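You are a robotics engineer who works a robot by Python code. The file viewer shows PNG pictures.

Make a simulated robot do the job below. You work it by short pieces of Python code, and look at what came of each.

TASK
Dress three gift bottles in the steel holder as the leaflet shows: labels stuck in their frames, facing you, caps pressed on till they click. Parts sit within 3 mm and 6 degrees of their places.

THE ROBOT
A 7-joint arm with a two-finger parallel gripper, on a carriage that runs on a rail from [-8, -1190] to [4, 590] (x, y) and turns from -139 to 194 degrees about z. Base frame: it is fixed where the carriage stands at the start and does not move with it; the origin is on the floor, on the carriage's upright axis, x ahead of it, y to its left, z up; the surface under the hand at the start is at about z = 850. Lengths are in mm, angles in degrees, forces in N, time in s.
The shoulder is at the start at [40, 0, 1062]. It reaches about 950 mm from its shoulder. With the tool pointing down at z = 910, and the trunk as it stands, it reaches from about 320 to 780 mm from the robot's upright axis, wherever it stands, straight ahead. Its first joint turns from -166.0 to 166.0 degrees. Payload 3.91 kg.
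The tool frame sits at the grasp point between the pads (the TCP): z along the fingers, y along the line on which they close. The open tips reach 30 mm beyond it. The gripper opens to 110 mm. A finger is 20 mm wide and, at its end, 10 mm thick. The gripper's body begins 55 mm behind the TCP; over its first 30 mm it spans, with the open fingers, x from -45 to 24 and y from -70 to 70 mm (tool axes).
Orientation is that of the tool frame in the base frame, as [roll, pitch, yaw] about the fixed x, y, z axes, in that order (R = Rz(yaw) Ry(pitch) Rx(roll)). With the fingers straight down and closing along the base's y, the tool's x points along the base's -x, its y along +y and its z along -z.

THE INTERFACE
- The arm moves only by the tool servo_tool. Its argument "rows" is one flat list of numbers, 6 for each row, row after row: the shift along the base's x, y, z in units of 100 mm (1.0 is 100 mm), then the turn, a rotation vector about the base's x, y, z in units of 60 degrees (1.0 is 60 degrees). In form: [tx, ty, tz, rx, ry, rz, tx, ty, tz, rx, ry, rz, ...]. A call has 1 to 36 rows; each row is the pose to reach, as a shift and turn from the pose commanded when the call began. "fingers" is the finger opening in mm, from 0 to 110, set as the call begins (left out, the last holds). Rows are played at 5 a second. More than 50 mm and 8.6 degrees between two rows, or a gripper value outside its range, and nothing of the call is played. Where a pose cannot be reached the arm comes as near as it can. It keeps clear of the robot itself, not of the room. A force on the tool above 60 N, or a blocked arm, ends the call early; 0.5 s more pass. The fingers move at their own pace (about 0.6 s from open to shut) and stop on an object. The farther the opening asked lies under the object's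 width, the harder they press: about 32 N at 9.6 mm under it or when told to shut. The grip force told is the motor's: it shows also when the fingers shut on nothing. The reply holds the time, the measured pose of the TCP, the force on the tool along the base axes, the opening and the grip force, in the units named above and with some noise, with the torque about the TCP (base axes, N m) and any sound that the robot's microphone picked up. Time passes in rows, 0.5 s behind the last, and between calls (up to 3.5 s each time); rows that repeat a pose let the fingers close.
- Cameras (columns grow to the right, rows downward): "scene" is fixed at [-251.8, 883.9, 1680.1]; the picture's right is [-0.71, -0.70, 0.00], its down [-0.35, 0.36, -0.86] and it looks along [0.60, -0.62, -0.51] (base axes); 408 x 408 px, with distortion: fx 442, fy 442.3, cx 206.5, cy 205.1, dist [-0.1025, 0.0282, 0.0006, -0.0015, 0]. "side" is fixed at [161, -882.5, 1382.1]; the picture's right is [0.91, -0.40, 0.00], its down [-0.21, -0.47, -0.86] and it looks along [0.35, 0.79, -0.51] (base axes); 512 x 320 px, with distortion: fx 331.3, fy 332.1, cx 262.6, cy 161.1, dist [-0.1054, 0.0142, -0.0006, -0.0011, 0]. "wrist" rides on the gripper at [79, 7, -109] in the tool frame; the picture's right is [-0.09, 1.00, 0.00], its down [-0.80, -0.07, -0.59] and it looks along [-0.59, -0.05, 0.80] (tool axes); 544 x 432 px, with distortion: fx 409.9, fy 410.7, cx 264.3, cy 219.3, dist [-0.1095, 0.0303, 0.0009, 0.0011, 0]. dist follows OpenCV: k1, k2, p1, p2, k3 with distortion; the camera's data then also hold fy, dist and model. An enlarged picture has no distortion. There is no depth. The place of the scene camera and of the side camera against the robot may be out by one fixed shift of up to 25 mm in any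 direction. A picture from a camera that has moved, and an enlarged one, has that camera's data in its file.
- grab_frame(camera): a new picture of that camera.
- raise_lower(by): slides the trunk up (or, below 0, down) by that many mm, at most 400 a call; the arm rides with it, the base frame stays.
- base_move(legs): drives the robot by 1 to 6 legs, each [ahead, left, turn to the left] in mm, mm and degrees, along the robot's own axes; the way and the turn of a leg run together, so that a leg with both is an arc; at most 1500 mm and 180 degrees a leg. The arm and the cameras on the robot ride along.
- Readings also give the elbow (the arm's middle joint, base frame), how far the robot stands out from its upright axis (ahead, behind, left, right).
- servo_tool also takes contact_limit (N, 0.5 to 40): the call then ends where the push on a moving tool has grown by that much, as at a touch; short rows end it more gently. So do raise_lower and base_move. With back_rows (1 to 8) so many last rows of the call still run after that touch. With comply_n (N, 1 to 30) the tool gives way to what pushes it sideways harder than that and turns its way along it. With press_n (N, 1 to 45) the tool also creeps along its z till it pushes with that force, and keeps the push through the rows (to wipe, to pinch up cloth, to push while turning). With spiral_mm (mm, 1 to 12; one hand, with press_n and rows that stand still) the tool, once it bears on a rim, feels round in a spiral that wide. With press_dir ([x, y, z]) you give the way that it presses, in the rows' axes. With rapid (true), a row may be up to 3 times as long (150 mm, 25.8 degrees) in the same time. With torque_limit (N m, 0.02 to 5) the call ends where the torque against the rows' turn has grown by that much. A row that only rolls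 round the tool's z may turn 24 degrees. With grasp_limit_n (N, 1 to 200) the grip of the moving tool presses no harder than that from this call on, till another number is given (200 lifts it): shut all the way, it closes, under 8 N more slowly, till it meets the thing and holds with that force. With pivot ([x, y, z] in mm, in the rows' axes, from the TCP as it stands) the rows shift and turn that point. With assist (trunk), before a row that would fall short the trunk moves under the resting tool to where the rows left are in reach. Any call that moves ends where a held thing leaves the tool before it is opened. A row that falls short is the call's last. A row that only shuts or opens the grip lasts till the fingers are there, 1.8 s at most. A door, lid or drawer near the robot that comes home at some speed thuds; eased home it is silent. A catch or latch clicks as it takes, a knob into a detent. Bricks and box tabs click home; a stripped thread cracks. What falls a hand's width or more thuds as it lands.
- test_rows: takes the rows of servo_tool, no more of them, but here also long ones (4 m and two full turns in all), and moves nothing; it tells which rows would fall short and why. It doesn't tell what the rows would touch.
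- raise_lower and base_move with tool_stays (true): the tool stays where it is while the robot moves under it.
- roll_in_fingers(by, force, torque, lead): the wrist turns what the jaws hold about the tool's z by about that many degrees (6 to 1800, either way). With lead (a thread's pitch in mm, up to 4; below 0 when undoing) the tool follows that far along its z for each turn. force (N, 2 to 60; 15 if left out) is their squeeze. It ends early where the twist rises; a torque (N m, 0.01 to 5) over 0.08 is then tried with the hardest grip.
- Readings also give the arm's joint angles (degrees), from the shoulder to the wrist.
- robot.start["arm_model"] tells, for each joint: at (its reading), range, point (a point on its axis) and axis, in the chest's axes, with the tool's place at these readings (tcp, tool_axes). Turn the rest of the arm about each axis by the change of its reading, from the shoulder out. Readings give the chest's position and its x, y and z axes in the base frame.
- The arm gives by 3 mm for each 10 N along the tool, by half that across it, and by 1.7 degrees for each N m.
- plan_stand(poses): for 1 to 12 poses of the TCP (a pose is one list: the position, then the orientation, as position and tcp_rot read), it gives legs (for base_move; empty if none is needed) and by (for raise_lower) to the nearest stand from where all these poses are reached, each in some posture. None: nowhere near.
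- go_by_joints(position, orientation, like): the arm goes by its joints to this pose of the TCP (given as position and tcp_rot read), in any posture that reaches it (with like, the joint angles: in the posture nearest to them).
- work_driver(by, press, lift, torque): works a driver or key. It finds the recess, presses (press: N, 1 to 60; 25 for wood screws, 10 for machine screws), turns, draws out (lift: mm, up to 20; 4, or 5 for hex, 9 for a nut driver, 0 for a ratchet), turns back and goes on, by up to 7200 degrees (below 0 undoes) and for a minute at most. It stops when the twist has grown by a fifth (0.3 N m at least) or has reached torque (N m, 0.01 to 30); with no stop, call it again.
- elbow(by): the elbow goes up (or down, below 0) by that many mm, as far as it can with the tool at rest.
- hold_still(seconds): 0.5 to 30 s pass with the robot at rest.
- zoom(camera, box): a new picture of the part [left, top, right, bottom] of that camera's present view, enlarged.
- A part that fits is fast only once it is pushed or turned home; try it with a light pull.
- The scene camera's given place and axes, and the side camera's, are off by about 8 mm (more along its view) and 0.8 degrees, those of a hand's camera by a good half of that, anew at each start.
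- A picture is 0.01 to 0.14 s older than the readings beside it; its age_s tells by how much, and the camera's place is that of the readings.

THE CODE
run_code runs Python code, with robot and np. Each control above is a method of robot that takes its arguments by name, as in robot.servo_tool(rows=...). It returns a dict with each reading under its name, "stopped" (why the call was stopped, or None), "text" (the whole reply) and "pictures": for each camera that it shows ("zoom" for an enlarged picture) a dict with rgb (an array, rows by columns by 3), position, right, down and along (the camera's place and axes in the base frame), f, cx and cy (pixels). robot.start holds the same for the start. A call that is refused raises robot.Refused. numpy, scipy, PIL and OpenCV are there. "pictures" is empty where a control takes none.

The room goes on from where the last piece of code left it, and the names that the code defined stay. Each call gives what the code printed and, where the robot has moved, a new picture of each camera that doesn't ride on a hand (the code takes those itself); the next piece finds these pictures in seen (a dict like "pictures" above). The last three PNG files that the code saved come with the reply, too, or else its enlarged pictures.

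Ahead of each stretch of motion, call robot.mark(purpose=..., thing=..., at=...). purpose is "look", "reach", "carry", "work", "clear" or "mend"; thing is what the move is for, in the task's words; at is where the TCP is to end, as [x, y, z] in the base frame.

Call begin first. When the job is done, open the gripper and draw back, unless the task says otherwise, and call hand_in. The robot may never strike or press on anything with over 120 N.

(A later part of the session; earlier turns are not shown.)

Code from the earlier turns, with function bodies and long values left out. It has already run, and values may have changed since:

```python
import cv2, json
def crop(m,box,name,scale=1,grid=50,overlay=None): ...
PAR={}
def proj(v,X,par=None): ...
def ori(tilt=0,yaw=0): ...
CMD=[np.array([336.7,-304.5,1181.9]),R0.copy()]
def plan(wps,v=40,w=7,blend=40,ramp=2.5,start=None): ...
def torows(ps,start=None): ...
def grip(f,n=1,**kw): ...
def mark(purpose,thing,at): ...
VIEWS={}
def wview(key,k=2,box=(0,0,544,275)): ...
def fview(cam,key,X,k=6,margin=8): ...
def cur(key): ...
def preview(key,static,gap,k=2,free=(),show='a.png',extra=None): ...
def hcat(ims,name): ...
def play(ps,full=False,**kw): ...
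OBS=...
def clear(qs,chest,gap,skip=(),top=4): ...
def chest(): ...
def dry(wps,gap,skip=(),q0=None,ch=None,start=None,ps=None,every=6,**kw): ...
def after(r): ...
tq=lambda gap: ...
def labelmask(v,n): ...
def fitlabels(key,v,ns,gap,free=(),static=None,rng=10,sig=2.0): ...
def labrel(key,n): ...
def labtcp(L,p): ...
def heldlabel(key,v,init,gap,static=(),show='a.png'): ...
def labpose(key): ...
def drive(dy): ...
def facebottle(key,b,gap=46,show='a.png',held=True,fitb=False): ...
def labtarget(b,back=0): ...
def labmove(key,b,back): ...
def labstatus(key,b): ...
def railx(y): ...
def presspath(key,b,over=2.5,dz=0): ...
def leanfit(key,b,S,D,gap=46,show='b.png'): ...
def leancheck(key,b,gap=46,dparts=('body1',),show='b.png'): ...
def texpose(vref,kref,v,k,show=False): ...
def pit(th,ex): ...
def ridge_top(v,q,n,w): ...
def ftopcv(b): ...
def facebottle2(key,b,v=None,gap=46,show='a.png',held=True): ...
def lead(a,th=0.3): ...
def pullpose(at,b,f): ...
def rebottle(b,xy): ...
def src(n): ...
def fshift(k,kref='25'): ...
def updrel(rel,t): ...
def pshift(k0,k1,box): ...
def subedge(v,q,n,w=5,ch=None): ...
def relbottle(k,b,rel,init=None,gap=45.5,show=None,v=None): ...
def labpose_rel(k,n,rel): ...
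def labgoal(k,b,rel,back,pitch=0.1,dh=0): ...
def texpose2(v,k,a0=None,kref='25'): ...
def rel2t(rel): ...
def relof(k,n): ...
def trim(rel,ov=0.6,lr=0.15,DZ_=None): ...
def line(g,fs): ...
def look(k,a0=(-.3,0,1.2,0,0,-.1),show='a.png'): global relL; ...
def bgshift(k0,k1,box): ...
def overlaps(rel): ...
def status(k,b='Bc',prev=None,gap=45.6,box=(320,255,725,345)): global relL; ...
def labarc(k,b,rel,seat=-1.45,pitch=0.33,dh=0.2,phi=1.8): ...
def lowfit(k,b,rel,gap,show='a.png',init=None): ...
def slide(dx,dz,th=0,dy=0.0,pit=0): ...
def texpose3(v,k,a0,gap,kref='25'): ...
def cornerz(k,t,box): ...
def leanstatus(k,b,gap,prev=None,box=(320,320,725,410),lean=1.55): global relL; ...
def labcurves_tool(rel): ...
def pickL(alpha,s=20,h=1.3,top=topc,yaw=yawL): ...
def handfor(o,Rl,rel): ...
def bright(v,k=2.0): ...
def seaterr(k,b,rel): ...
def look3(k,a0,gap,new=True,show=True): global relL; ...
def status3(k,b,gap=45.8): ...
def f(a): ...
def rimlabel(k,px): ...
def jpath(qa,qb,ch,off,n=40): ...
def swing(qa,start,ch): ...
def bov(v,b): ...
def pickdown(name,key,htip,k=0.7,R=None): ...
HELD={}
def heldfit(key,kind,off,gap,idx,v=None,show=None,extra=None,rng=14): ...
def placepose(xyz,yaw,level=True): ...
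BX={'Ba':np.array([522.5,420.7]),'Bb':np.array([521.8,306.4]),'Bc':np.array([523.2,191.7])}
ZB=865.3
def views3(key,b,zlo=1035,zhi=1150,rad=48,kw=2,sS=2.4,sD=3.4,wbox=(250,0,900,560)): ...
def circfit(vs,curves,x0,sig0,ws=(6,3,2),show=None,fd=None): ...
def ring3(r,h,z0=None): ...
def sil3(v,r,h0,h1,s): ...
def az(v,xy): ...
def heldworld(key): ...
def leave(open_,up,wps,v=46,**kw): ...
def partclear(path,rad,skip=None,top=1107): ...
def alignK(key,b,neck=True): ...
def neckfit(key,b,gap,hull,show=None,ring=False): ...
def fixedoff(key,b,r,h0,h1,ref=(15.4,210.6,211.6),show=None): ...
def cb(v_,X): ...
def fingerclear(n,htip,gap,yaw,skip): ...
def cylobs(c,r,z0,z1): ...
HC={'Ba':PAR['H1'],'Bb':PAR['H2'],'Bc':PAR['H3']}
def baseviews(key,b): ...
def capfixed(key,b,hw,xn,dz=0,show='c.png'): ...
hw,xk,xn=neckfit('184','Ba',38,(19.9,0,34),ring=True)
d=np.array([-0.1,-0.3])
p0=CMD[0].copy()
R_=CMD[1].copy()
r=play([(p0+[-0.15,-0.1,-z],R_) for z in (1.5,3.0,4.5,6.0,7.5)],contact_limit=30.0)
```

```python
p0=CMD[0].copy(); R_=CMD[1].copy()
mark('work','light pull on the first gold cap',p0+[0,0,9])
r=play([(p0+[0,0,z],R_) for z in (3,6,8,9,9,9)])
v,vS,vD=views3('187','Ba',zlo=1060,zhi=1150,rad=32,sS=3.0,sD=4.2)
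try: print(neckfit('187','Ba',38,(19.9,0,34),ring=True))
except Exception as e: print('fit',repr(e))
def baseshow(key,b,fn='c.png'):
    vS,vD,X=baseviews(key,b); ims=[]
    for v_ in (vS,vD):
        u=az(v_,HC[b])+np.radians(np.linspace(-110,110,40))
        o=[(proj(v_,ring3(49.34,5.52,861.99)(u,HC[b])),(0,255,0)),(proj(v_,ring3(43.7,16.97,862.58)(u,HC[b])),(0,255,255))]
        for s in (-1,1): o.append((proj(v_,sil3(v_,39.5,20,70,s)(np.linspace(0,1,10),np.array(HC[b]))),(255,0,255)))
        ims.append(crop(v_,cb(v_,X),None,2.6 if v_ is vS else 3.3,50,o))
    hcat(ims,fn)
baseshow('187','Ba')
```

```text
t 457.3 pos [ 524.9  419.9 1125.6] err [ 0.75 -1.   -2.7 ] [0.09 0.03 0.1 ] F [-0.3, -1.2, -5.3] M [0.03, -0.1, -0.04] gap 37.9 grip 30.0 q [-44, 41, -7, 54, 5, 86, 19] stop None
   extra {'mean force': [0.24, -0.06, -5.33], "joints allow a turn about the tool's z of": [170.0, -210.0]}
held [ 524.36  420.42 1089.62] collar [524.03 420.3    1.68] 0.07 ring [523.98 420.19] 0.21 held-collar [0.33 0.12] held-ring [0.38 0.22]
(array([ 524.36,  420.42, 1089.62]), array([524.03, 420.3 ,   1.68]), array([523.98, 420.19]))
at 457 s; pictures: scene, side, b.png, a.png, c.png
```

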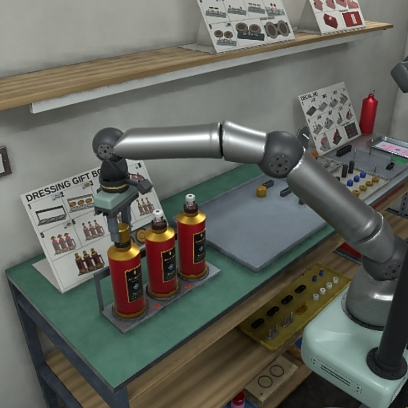

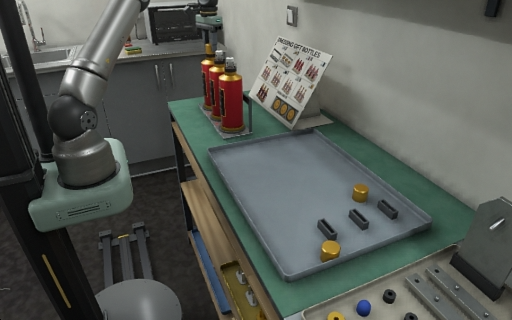

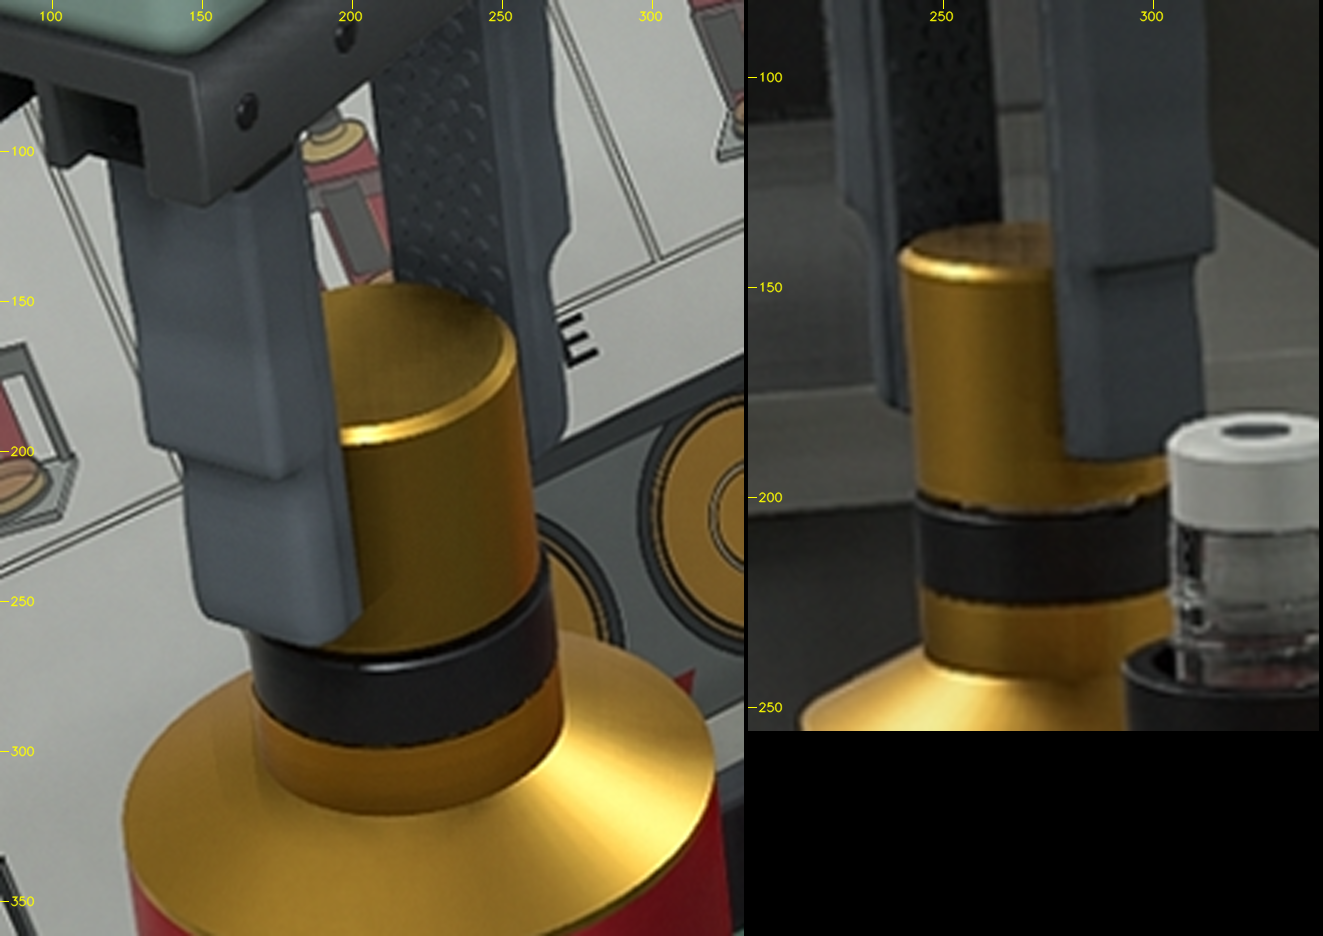

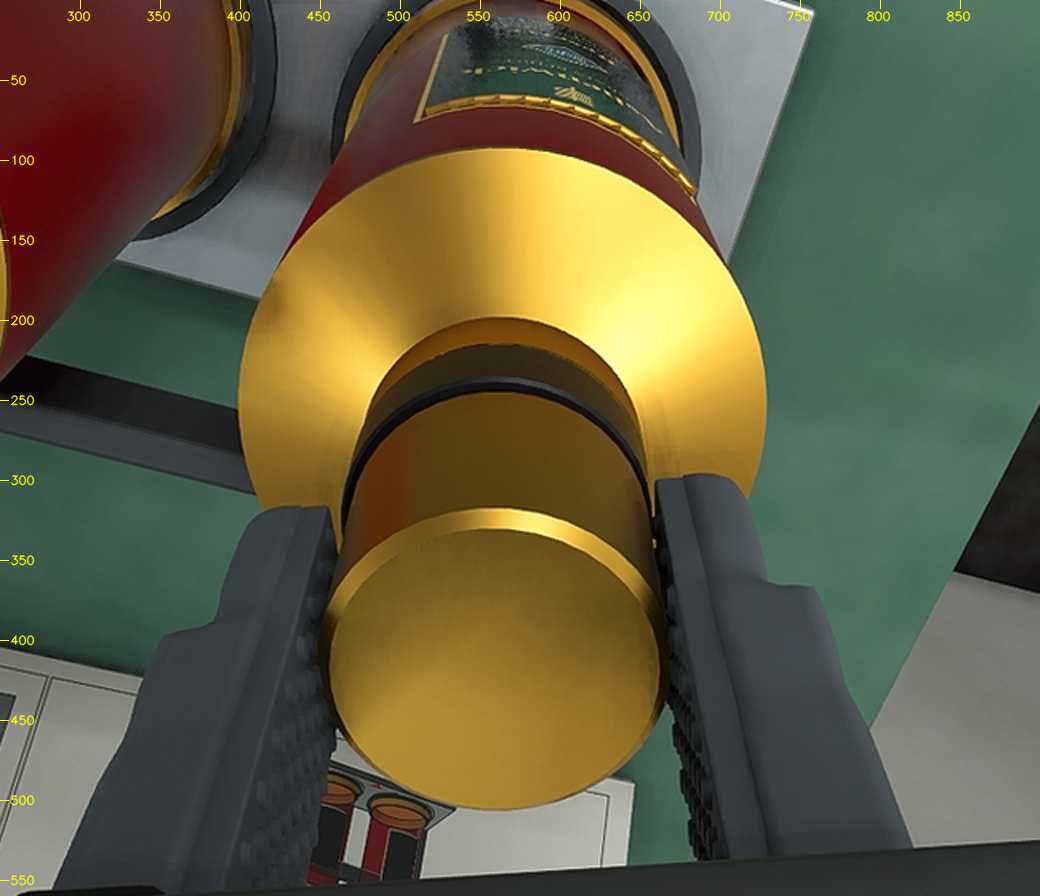

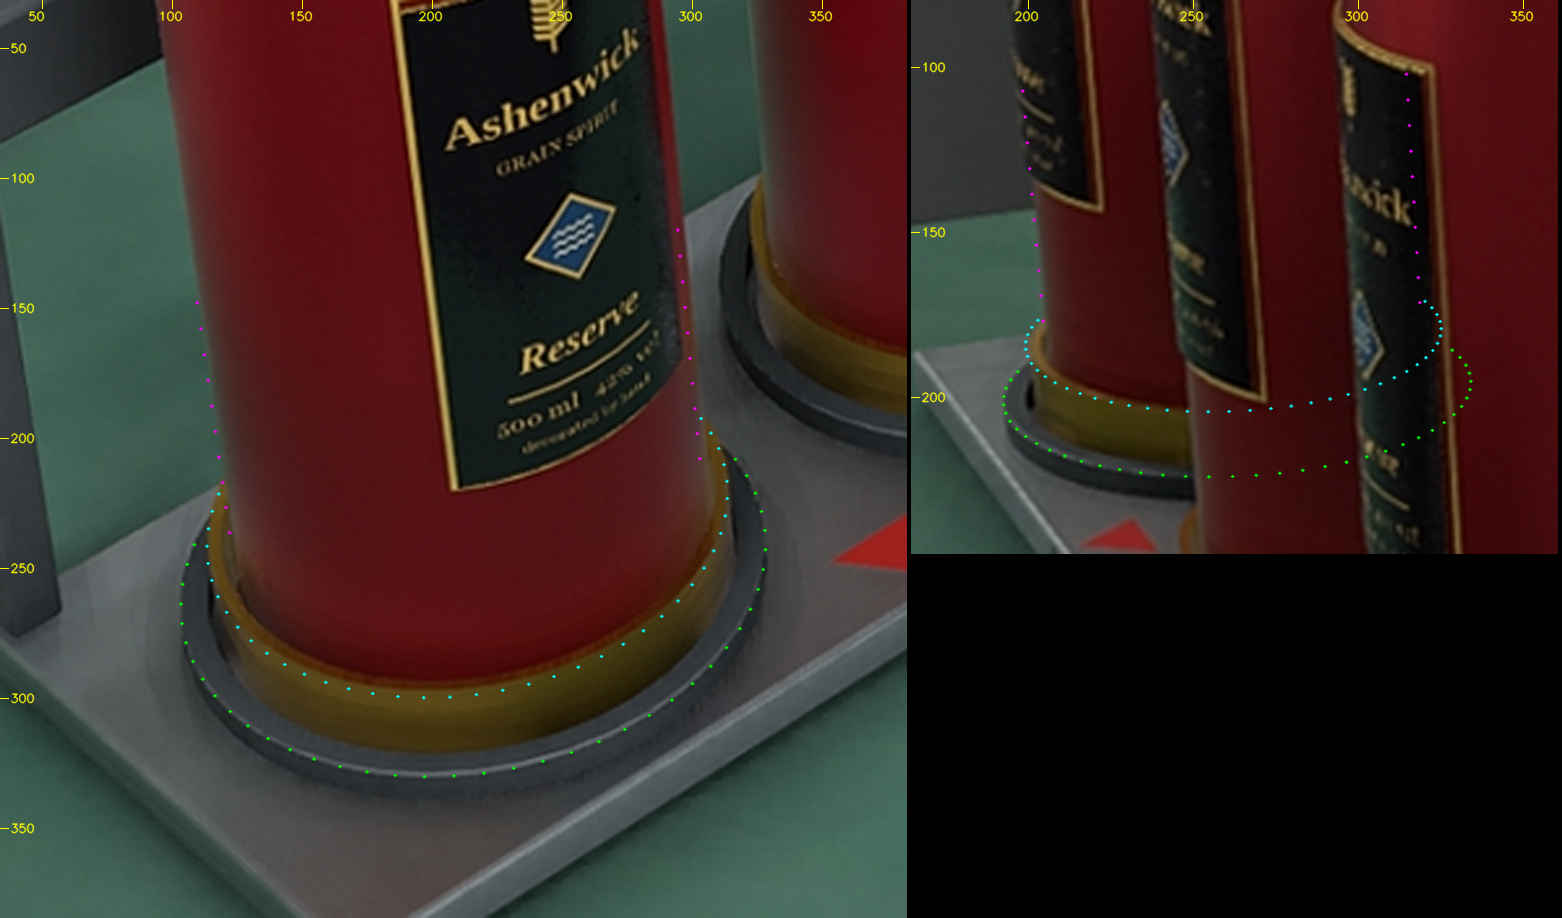

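```python
p0=CMD[0].copy(); R_=CMD[1].copy()
mark('work','set the far bottle back after the pull',p0+[0.1,0.9,-2.8])
r=play([(p0+[0.1,0.9,0.3],R_),(p0+[0.1,0.9,-1.2],R_),(p0+[0.1,0.9,-2.8],R_)])
baseshow('188','Ba')
def shift2(k0,k1,b,hs=(45,75)):
    """how far the bottle's lower label moved between two sets of fixed views"""
    A=[];y=[]
    for c_,ang in (('S',165),('D',215)):
        v0,v1=VIEWS[c_+k0+b],VIEWS[c_+k1+b]
        X=np.array([BX[b][0]+39.5*np.cos(np.radians(ang)),BX[b][1]+39.5*np.sin(np.radians(ang)),ZB+48.])
        q0=proj(v0,X[None])[0]; q1=proj(v1,X[None])[0]; h=22 if c_=='D' else 36; w=12 if c_=='D' else 30
        g0=cv2.cvtColor(np.ascontiguousarray(v0['rgb']),cv2.COLOR_RGB2GRAY).astype(np.float32); g1=cv2.cvtColor(np.ascontiguousarray(v1['rgb']),cv2.COLOR_RGB2GRAY).astype(np.float32)
        T=cv2.getRectSubPix(g0,(2*w+1,2*h+1),tuple(map(float,q0))); S_=cv2.getRectSubPix(g1,(2*w+21,2*h+21),tuple(map(float,q1)))
        M=cv2.matchTemplate(S_,T,cv2.TM_CCOEFF_NORMED); j,i=np.unravel_index(M.argmax(),M.shape)
        sub=lambda a,b_,c:0.5*(a-c)/(a-2*b_+c)
        d=np.array([i-10+sub(*M[j,i-1:i+2]),j-10+sub(*M[j-1:j+2,i])])
        J=np.array([(proj(v0,(X+e)[None])[0]-q0) for e in np.eye(3)]).T; A.append(J); y.append(d)
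    s=np.linalg.lstsq(np.vstack(A),np.concatenate(y),rcond=None)[0]; return np.round(s,2)
print(shift2('178','187','Ba'),shift2('178','188','Ba'))
```

```text
t 458.5 pos [ 524.   420.6 1125.3] err [-0.25 -1.2  -0.2 ] [ 0.  -0.   0.1] F [-0.2, -0.6, 1.1] M [-0.02, 0.02, -0.02] gap 37.9 grip 30.0 q [-44, 42, -7, 53, 5, 86, 19] stop None
   extra {"joints allow a turn about the tool's z of": [170.0, -210.0]}
[-0.92  0.    0.08] [-0.38  0.96  0.29]
at 459 s; pictures: scene, side, c.png
```

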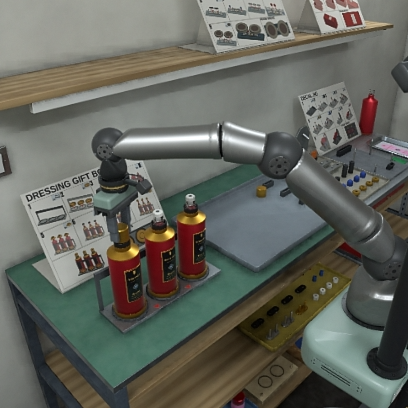

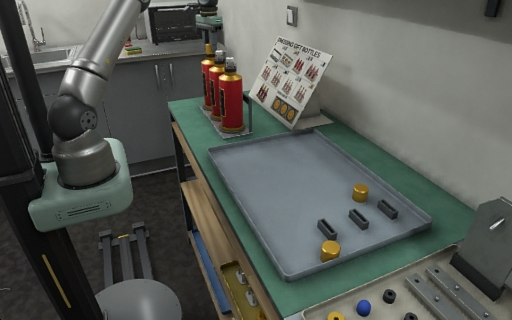

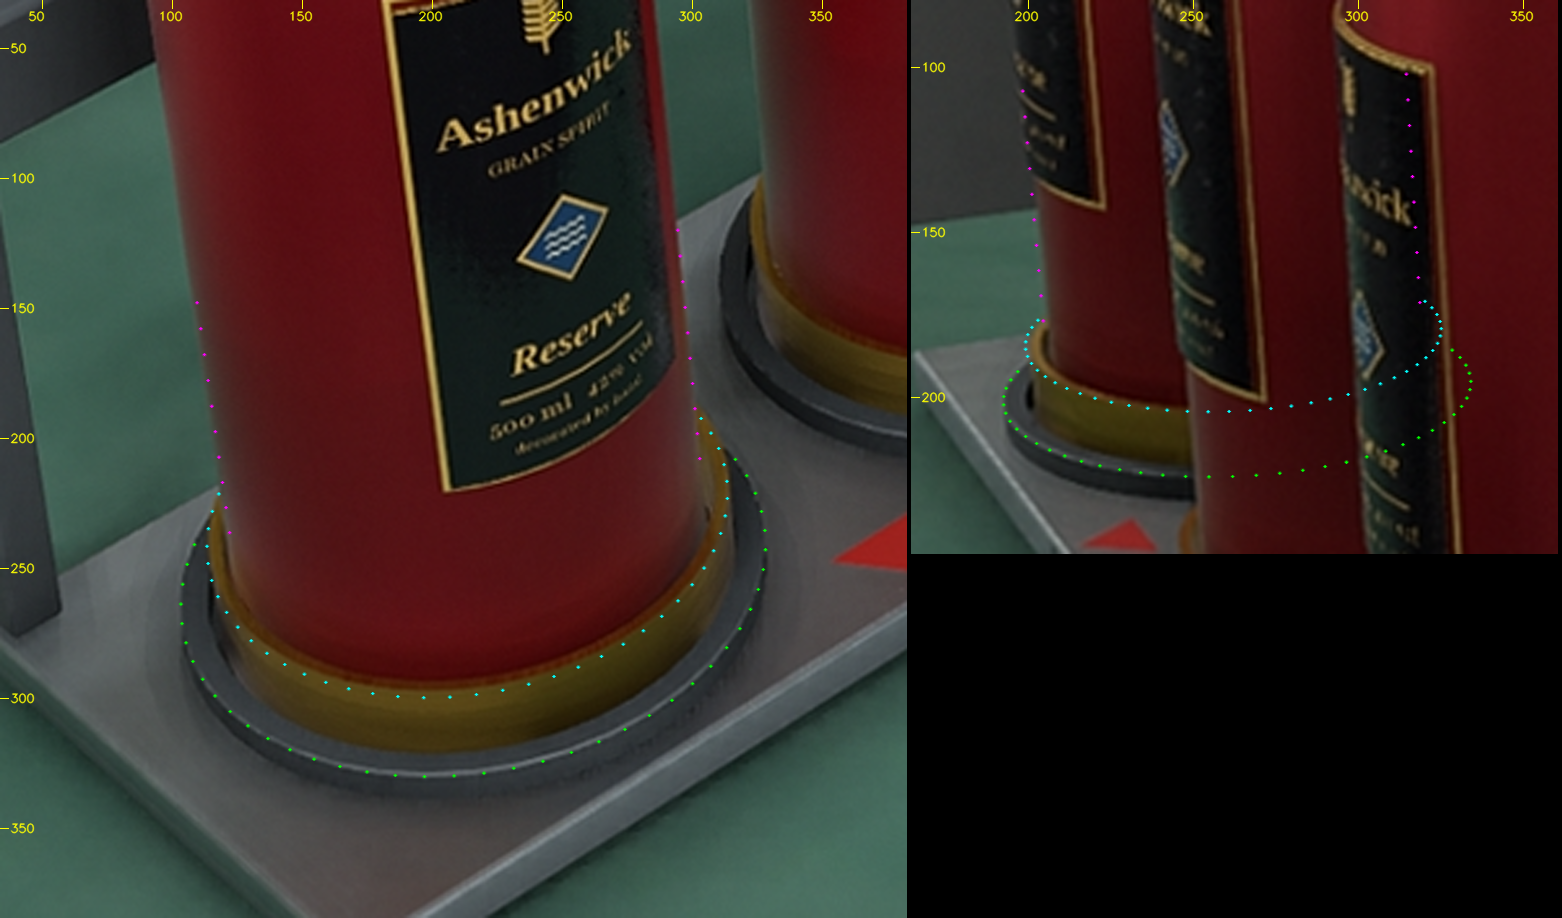

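```python
for b in BX: OBS['T'+b]=cylobs(BX[b],20.5,1070,1123)
pre=np.array([687.4,-337.9,854.3+33.9+30+10]); Rp=ori(0,-25)
wps=[(np.array([535,280,1192.]),ori(0,14),60),(np.array([570,20,1175.]),ori(0,0),120),(np.array([670,-300,1060.]),ori(0,-22),80),(pre+[0,0,45],Rp,25),(pre,Rp)]
ps=leave(52,60,wps,v=47)
qs=dry(None,52,ps=ps,skip=('Ba','TBa'),every=3)
for p,R_ in ps: print(np.round(p,1))
print(clear(qs[3:],chest(),52,top=6))
qs2=dry([(pre-[0,0,36],Rp)],52,q0=qs[-1],start=(pre,Rp),skip=('C3','bench'))
```

```text
rows 25 maxerr 0.0 max dq [ 4.  7.  2. 10.  2.  4.  3.] margin 19.8
    [-44  42  -7  53   5  86  19] [ 245  194 1322]
    [-43  41  -7  44   5  95  19] [ 248  188 1323]
    [-35  27 -10  68   5  86  12] [ 212  114 1385]
    [-25  21 -14  78   5  81   5] [ 200   67 1404]
    [-14  23 -19  79   7  79  -4] [ 218   34 1400]
    [ -2  32 -22  72  12  78 -10] [ 270   -4 1368]
    [ 11  46 -23  54  17  82 -12] [ 331  -69 1301]
    [ 22  66 -22  29  20  87  -8] [ 371 -146 1185]
    [ 22  71 -22  30  21  81  -8] [ 378 -151 1155]
    [ 22  71 -22  30  21  81  -8] [ 378 -151 1155]
  clear [('C3', (13, 24, 'hand')), ('shelf', (23, 16, 'fore')), ('TBc', (31, 9, 'hand')), ('stand3', (36, 24, 'hand'))]
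[ 524.2  421.8 1125.5]
[ 524.2  421.8 1133. ]
[ 524.2  421.8 1155.6]
[ 525.2  409.2 1186. ]
[ 528.6  364.3 1188.1]
[ 532.1  319.4 1190. ]
[ 536.5  274.5 1190.3]
[ 541.8  229.8 1188.7]
[ 547.8  185.2 1185.8]
[ 553.8  140.6 1182.9]
[ 560.4   96.2 1178.9]
[ 568.3   52.3 1172.7]
[ 577.5    9.  1164.3]
[ 588.1  -33.5 1153.6]
[ 599.8  -75.1 1140.7]
[ 612.5 -115.9 1126.2]
[ 625.2 -156.6 1111.6]
[ 637.9 -197.3 1096.9]
[ 650.6 -237.9 1082.1]
[ 663.1 -276.5 1062.7]
[ 674.5 -308.9 1033.8]
[ 683.2 -328.7  994.3]
[ 687.2 -337.5  958.2]
[ 687.4 -337.9  935.7]
[ 687.4 -337.9  928.2]
[('C3', (13, 21, 'hand')), ('shelf', (23, 13, 'fore')), ('TBc', (31, 6, 'hand')), ('TBa', (33, 0, 'hand')), ('stand3', (36, 21, 'hand')), ('TBb', (36, 1, 'hand'))]
rows 4 maxerr 0.0 max dq [0. 1. 0. 1. 0. 2. 0.] margin 28.7
    [ 22  71 -22  31  21  80  -8] [ 378 -151 1154]
    [ 22  73 -22  33  21  77  -9] [ 381 -150 1144]
  clear [('stand3', (26, 2, 'hand')), ('stand2', (36, 3, 'hand')), ('stand1', (121, 3, 'hand')), ('C2', (172, 3, 'hand'))]
at 459 s; pictures: none, as the robot has not moved
```

```python
wps=[(np.array([528,280,1195.]),ori(0,14),60),(np.array([540,70,1190.]),ori(0,3),90),(np.array([630,-240,1030.]),ori(0,-18),90),(pre+[0,0,38],Rp,22),(pre,Rp)]
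ps=leave(52,62,wps,v=47)
qs=dry(None,52,ps=ps,skip=('Ba','TBa'),every=3)
for p,R_ in ps[-8:]: print(np.round(p,1))
print(clear(qs[3:],chest(),52,top=7))
print(robot.test_rows(rows=torows(ps+[(pre-[0,0,36],Rp)]))['text'][:400])
```

```text
rows 24 maxerr 0.0 max dq [ 5.  9.  2. 14.  2.  5.  3.] margin 19.4
    [-44  42  -7  53   5  86  19] [ 245  194 1322]
    [-43  41  -7  44   5  96  19] [ 248  188 1323]
    [-35  25 -10  70   4  85  12] [ 204  110 1391]
    [-26  18 -15  81   5  81   5] [ 183   60 1413]
    [-15  20 -20  85   7  76  -4] [ 203   31 1407]
    [ -3  30 -23  80  12  72 -11] [ 263   -1 1374]
    [  9  45 -24  66  17  73 -13] [ 328  -61 1307]
    [ 22  69 -23  29  21  84  -8] [ 375 -150 1166]
    [ 22  71 -23  30  22  81  -8] [ 378 -151 1155]
  clear [('C3', (13, 23, 'hand')), ('stand3', (36, 23, 'hand')), ('TBb', (38, 4, 'hand')), ('TBc', (38, 9, 'hand'))]
[ 607.  -160.8 1070.9]
[ 619.5 -200.4 1050. ]
[ 634.1 -238.9 1028.6]
[ 651.4 -275.9 1006.4]
[ 671.7 -311.1  983.7]
[ 686.1 -335.7  958.9]
[ 687.4 -337.9  935.9]
[ 687.4 -337.9  928.2]
[('C3', (13, 20, 'hand')), ('TBa', (35, 0, 'hand')), ('stand3', (36, 20, 'hand')), ('TBb', (38, 1, 'hand')), ('TBc', (38, 6, 'hand')), ('bench', (44, 20, 'hand')), ('stand2', (45, 20, 'hand'))]
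every row is in reach
at 459 s; pictures: scene, side
```

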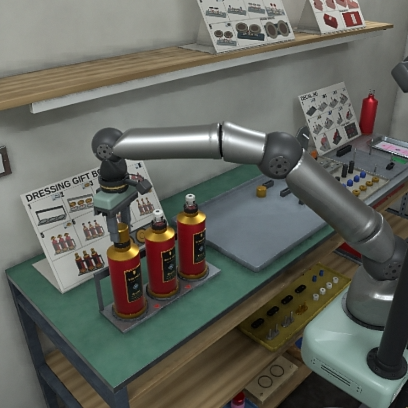

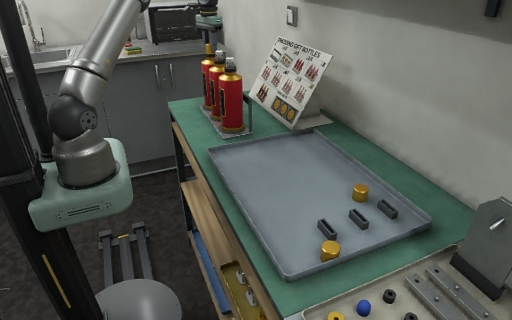

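```python
wps=[(np.array([528,280,1195.]),ori(0,14),60),(np.array([540,70,1190.]),ori(0,3),90),(np.array([662,-270,1015.]),ori(0,-20),90),(pre+[0,0,34],Rp,22),(pre,Rp)]
ps=leave(52,62,wps,v=45)
qs=dry(None,52,ps=ps,skip=('Ba','TBa'),every=30)
cl=clear(qs[3:-3],chest(),52,top=4); print(cl)
assert cl[0][1][0]>=30
mark('reach','second gold cap',pre)
r=play(ps,fingers=52.0)
v=preview('189',{'C3':[0,1,2]},52,k=2)
X=np.array([[x,y,z] for x in (480,565) for y in (150,460) for z in (1040,1125)])
vS=fview('scene','189',X,margin=0); vD=fview('side','189',X,margin=0)
hcat([crop(vS,cb(vS,X),None,1.6,50),crop(vD,cb(vD,X),None,2.4,50)],'b.png')
```

```text
rows 25 maxerr 0.0 max dq [ 4.  7.  2. 11.  2.  5.  3.] margin 19.1
    [-44  42  -7  53   5  86  19] [ 245  194 1322]
    [ 22  71 -22  30  21  81  -8] [ 378 -151 1155]
  clear [('C3', (13, 24, 'hand')), ('stand3', (36, 24, 'hand')), ('TBc', (38, 9, 'hand')), ('TBb', (39, 4, 'hand'))]
[('TBa', (34, 0, 'hand')), ('TBc', (38, 6, 'hand')), ('TBb', (39, 1, 'hand')), ('shelf', (48, 13, 'fore'))]
t 464.2 pos [ 686.6 -338.2  927.5] err [-0.8 -0.3 -0.7] [ 0.18 -0.08 -0.  ] F [0.0, 0.3, 0.4] M [0.04, 0.01, -0.03] gap 52.2 grip 0.1 q [23, 71, -21, 30, 20, 81, -8] stop None
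   extra {"joints allow a turn about the tool's z of": [180.0, -170.0]}
shift [5. 1.] vis-read [-0.67 -0.79  0.38] vis-cmd [-1.47 -1.09 -0.32]
at 464 s; pictures: scene, side, a.png, b.png
```

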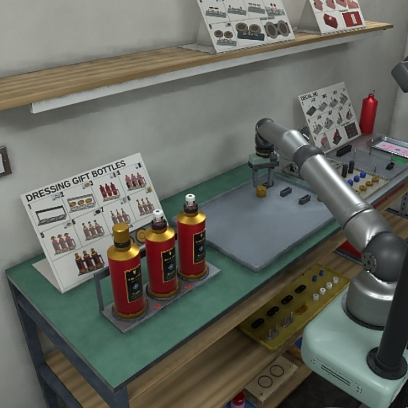

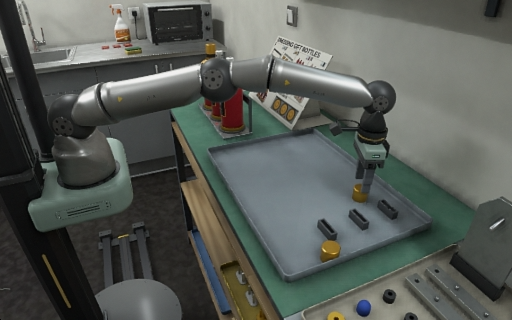

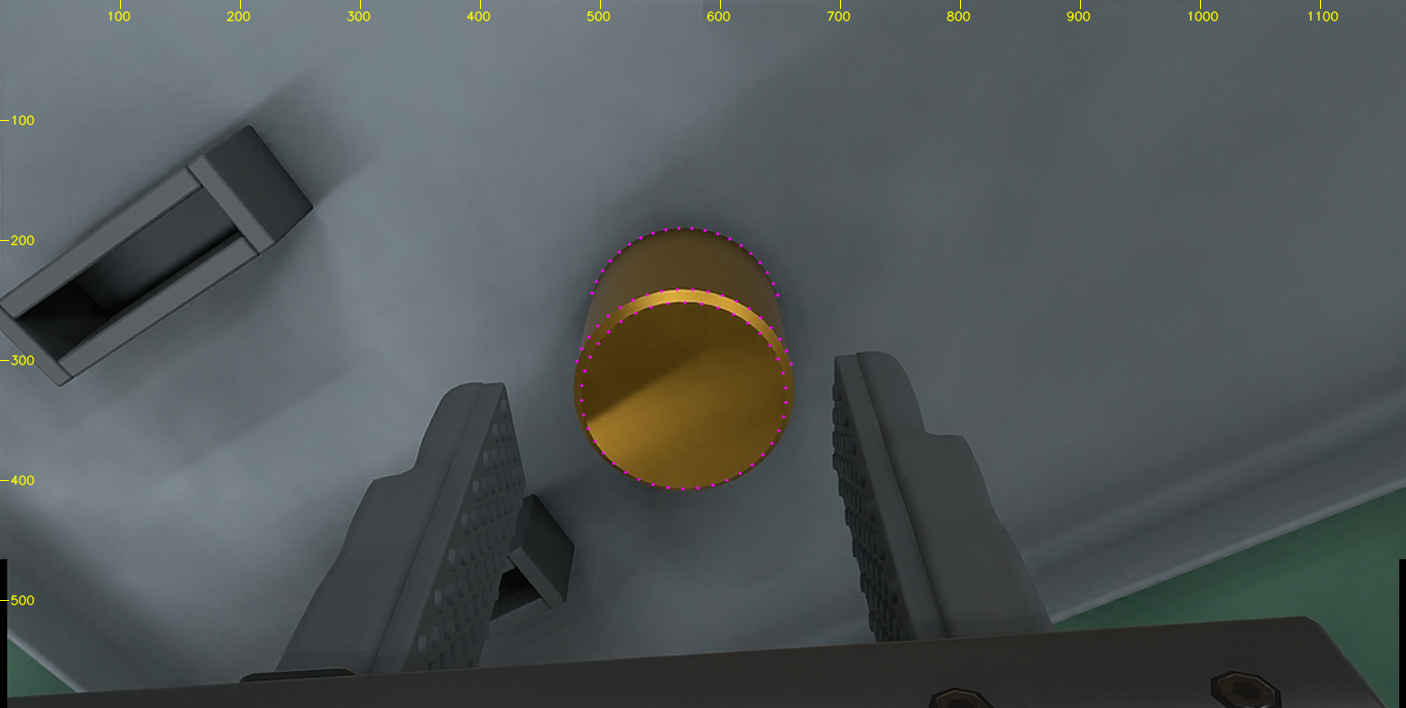

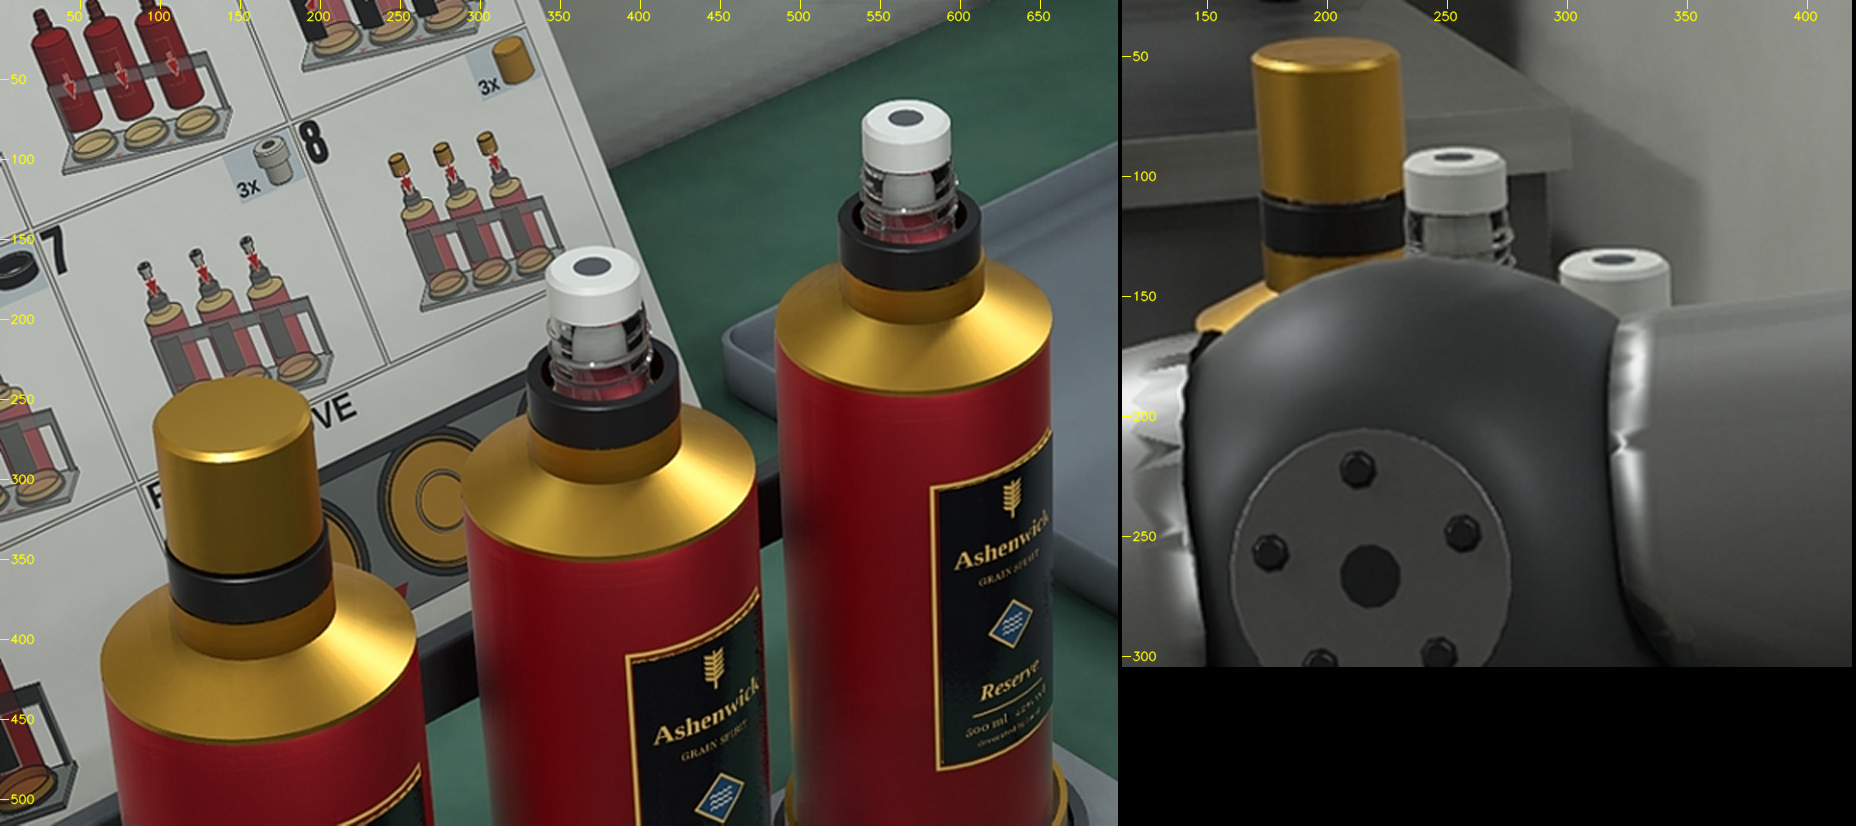

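```python
g_=pickdown('C3','189',8.0,k=0.6); print(g_[0], g_[0]-CMD[0])
mark('reach','second gold cap',g_[0])
r=play(line(g_,[0.25,0.62,0.9,1.0]),fingers=47.0)
v=preview('190',{'C3':[0,1,2]},47,k=2,show=None)
c=cur('190'); o_=(np.r_[PAR['C3'],854.3]-c[0])@c[1]; print('part in tool',o_)
if abs(o_[1])<1.6 and abs(o_[0])<2.5:
    r=grip(36,1,grasp_limit_n=6)
    r=grip(29,1,grasp_limit_n=200)
    OBS.pop('C3',None)
    v=wview('191',2)
    heldfit('191','C',[o_[0],0,o_[2]],38.5,[0,1,2],v=v,show='a.png',rng=6)
    tgt=placepose([BX['Bb'][0],BX['Bb'][1],1121.0],18); p0=CMD[0].copy(); R_=CMD[1].copy()
    wps=[(p0+[-2,1,52],R_,25),(np.array([570,-150,1080.]),ori(0,-10),120),(np.array([480,130,1205.]),ori(0,10),90),(tgt[0]+[-12,-40,38],ori(0,17),30),(tgt[0]+[0,0,18],tgt[1],10),tgt]
    ps=plan(wps,v=46,w=8,ramp=3)
    qs=dry(None,40,ps=ps,every=3)
    path=[p+R@HELD['o'] for p,R in ps]
    for p in path: print(np.round(p,1))
    print(partclear(np.array(path),19.8,top=1117.5), partclear(np.array(path[:-3]),19.8,top=1117.5))
```

```text
[ 688.26 -337.26  892.51] [  0.86   0.64 -35.69]
t 465.2 pos [ 687.9 -339.   892.6] err [-0.36 -1.74  0.09] [ 0.18 -0.08  0.2 ] F [0.1, 0.0, -0.3] M [0.02, 0.0, -0.01] gap 47.0 grip 0.1 q [23, 73, -20, 31, 20, 78, -8] stop None
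   extra {"joints allow a turn about the tool's z of": [180.0, -170.0]}
shift [ 1. -2.] vis-read [0.32 0.42 0.19] vis-cmd [-0.04 -1.32  0.28]
part in tool [ 1.05  0.14 38.49]
t 466.7 pos [ 687.4 -338.8  892.7] err [-0.86 -1.54  0.19] [ 0.18 -0.08 -0.  ] F [0.1, -0.9, -0.3] M [-0.02, 0.01, 0.05] gap 38.2 grip 6.8 q [23, 73, -20, 32, 20, 78, -8] stop None
   extra {'mean force': [0.04, -0.12, 0.08], "joints allow a turn about the tool's z of": [180.0, -170.0]}
t 467.3 pos [ 687.4 -338.7  892.7] err [-0.86 -1.44  0.19] [ 0.18 -0.08 -0.  ] F [0.9, 0.5, 0.3] M [0.01, 0.02, 0.0] gap 37.5 grip 30.7 q [23, 73, -20, 32, 20, 78, -8] stop None
   extra {'mean force': [-0.08, 0.35, 0.01], "joints allow a turn about the tool's z of": [180.0, -170.0]}
Ch191 in tool [ 0.97 -0.19 38.64] tilt in tool (deg) [-0.02  0.24] world [ 687.   -337.81  853.88   -0.06    0.03]
rows 21 maxerr 0.0 max dq [ 4.  9.  2. 14.  2.  5.  3.] margin 29.7
    [ 22  72 -20  32  20  78  -8] [ 380 -151 1147]
    [ 16  55 -21  55  18  73 -13] [ 355 -101 1254]
    [  5  35 -22  79  13  68 -15] [ 285  -33 1355]
    [ -7  20 -20  91   7  70 -10] [ 207    8 1407]
    [-18  12 -15  94   3  75  -2] [ 151   27 1428]
    [-28  13  -9  87   2  81   7] [ 150   53 1426]
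    [-34  26  -5  70   2  84  12] [ 207  111 1389]
    [-35  27  -4  71   2  81  13] [ 213  119 1383]
  clear [('TBb', (7, 20, 'hand')), ('bench', (16, 0, 'hand')), ('Bb', (25, 20, 'hand')), ('stand3', (28, 0, 'hand'))]
[ 687.  -336.9  861.5]
[ 686.1 -336.3  884.2]
[ 676.2 -321.4  916.3]
[ 655.7 -288.6  940.4]
[ 635.1 -255.8  964.3]
[ 614.7 -222.8  988.1]
[ 595.4 -188.6 1011.1]
[ 577.6 -152.9 1033. ]
[ 561.2 -115.8 1053.7]
[ 546.3  -77.5 1073.2]
[ 533.   -38.  1091.4]
[ 520.2    1.9 1109.3]
[ 507.3   41.7 1127.1]
[ 495.8   82.4 1143.8]
[ 489.4  125.6 1156.3]
[ 490.1  170.6 1162.6]
[ 498.5  215.3 1161.7]
[ 508.7  259.4 1157.9]
[ 518.3  293.8 1145.2]
[ 522.   306.3 1128.6]
[ 522.   306.3 1121. ]
{'Ba': 72.7, 'Bb': 3.5, 'Bc': 43.1} {'Ba': 126.8, 'Bb': 41.1, 'Bc': 43.1}
at 467 s; pictures: scene, side, a.png
```

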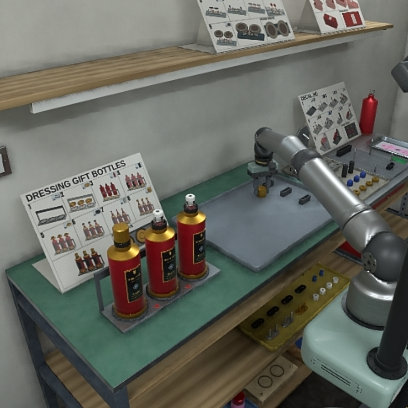

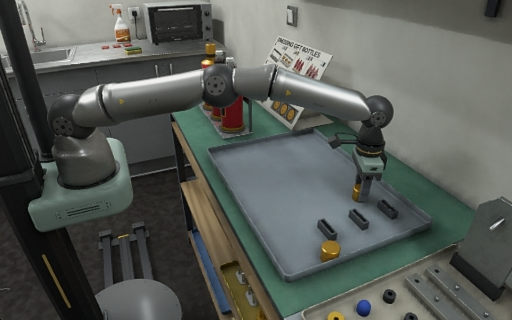

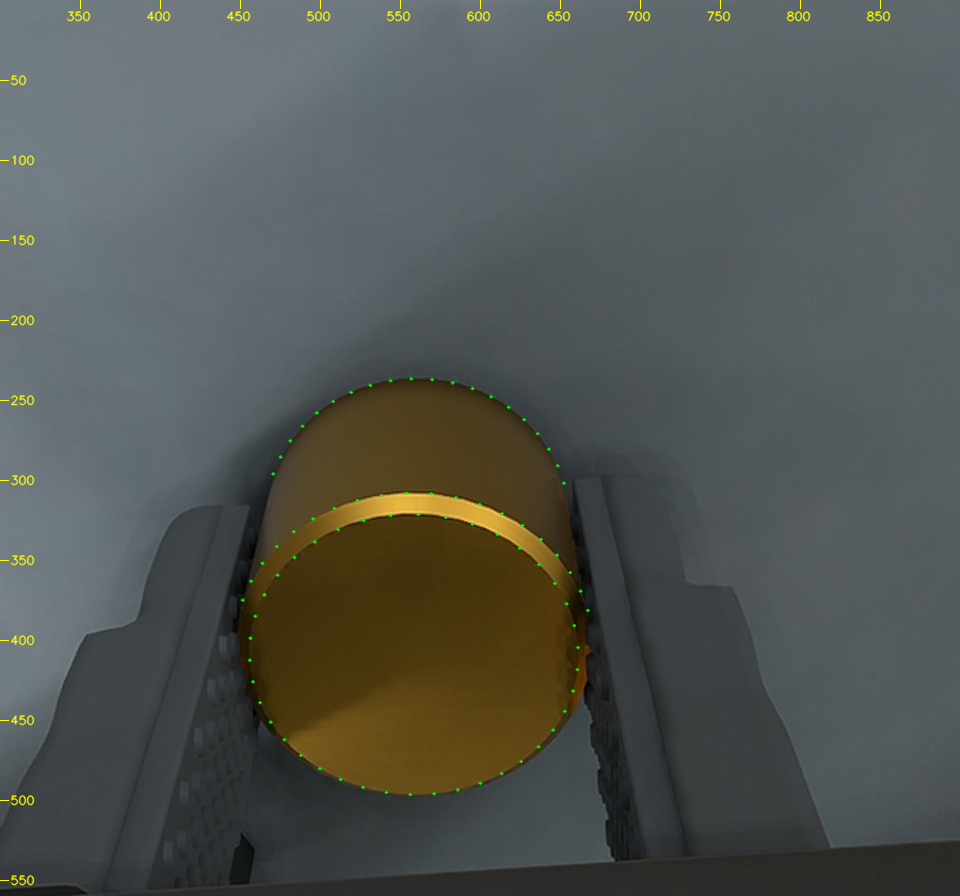

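```python
mark('carry','second gold cap onto the middle bottle',tgt[0]-[0,0,32])
r=play(ps)
v,vS,vD=views3('192','Bb',zlo=1060,zhi=1165,rad=32,sS=3.0,sD=4.0)
o0=HELD['o'].copy(); ax0=HELD['ax'].copy()
heldfit('192','C',HELD['o'],38,[0,1,2],v=v,rng=6)
HELD['o']=o0*0.8+HELD['o']*0.2
print(neckfit('192','Bb',38,(19.9,0,34),show='c.png',ring=True))
```

```text
t 472.0 pos [ 522.6  307.8 1159.3] err [-0.3   1.18 -0.34] [ 0.18 -0.03  0.3 ] F [-0.4, -0.2, 0.2] M [0.01, 0.01, 0.02] gap 37.5 grip 30.4 q [-36, 28, -7, 71, 3, 81, 12] stop None
   extra {"joints allow a turn about the tool's z of": [190.0, -200.0]}
Ch192 in tool [ 1.18 -0.16 37.94] tilt in tool (deg) [0.09 0.22] world [ 521.73  306.81 1121.34    0.19   -0.13]
held [ 521.91  306.84 1120.79] collar [522.45 305.12   0.46] 0.07 ring [522.19 304.89] 0.14 held-collar [-0.54  1.72] held-ring [-0.28  1.95]
(array([ 521.91,  306.84, 1120.79]), array([522.45, 305.12,   0.46]), array([522.19, 304.89]))
at 472 s; pictures: scene, side, b.png, a.png, c.png
```

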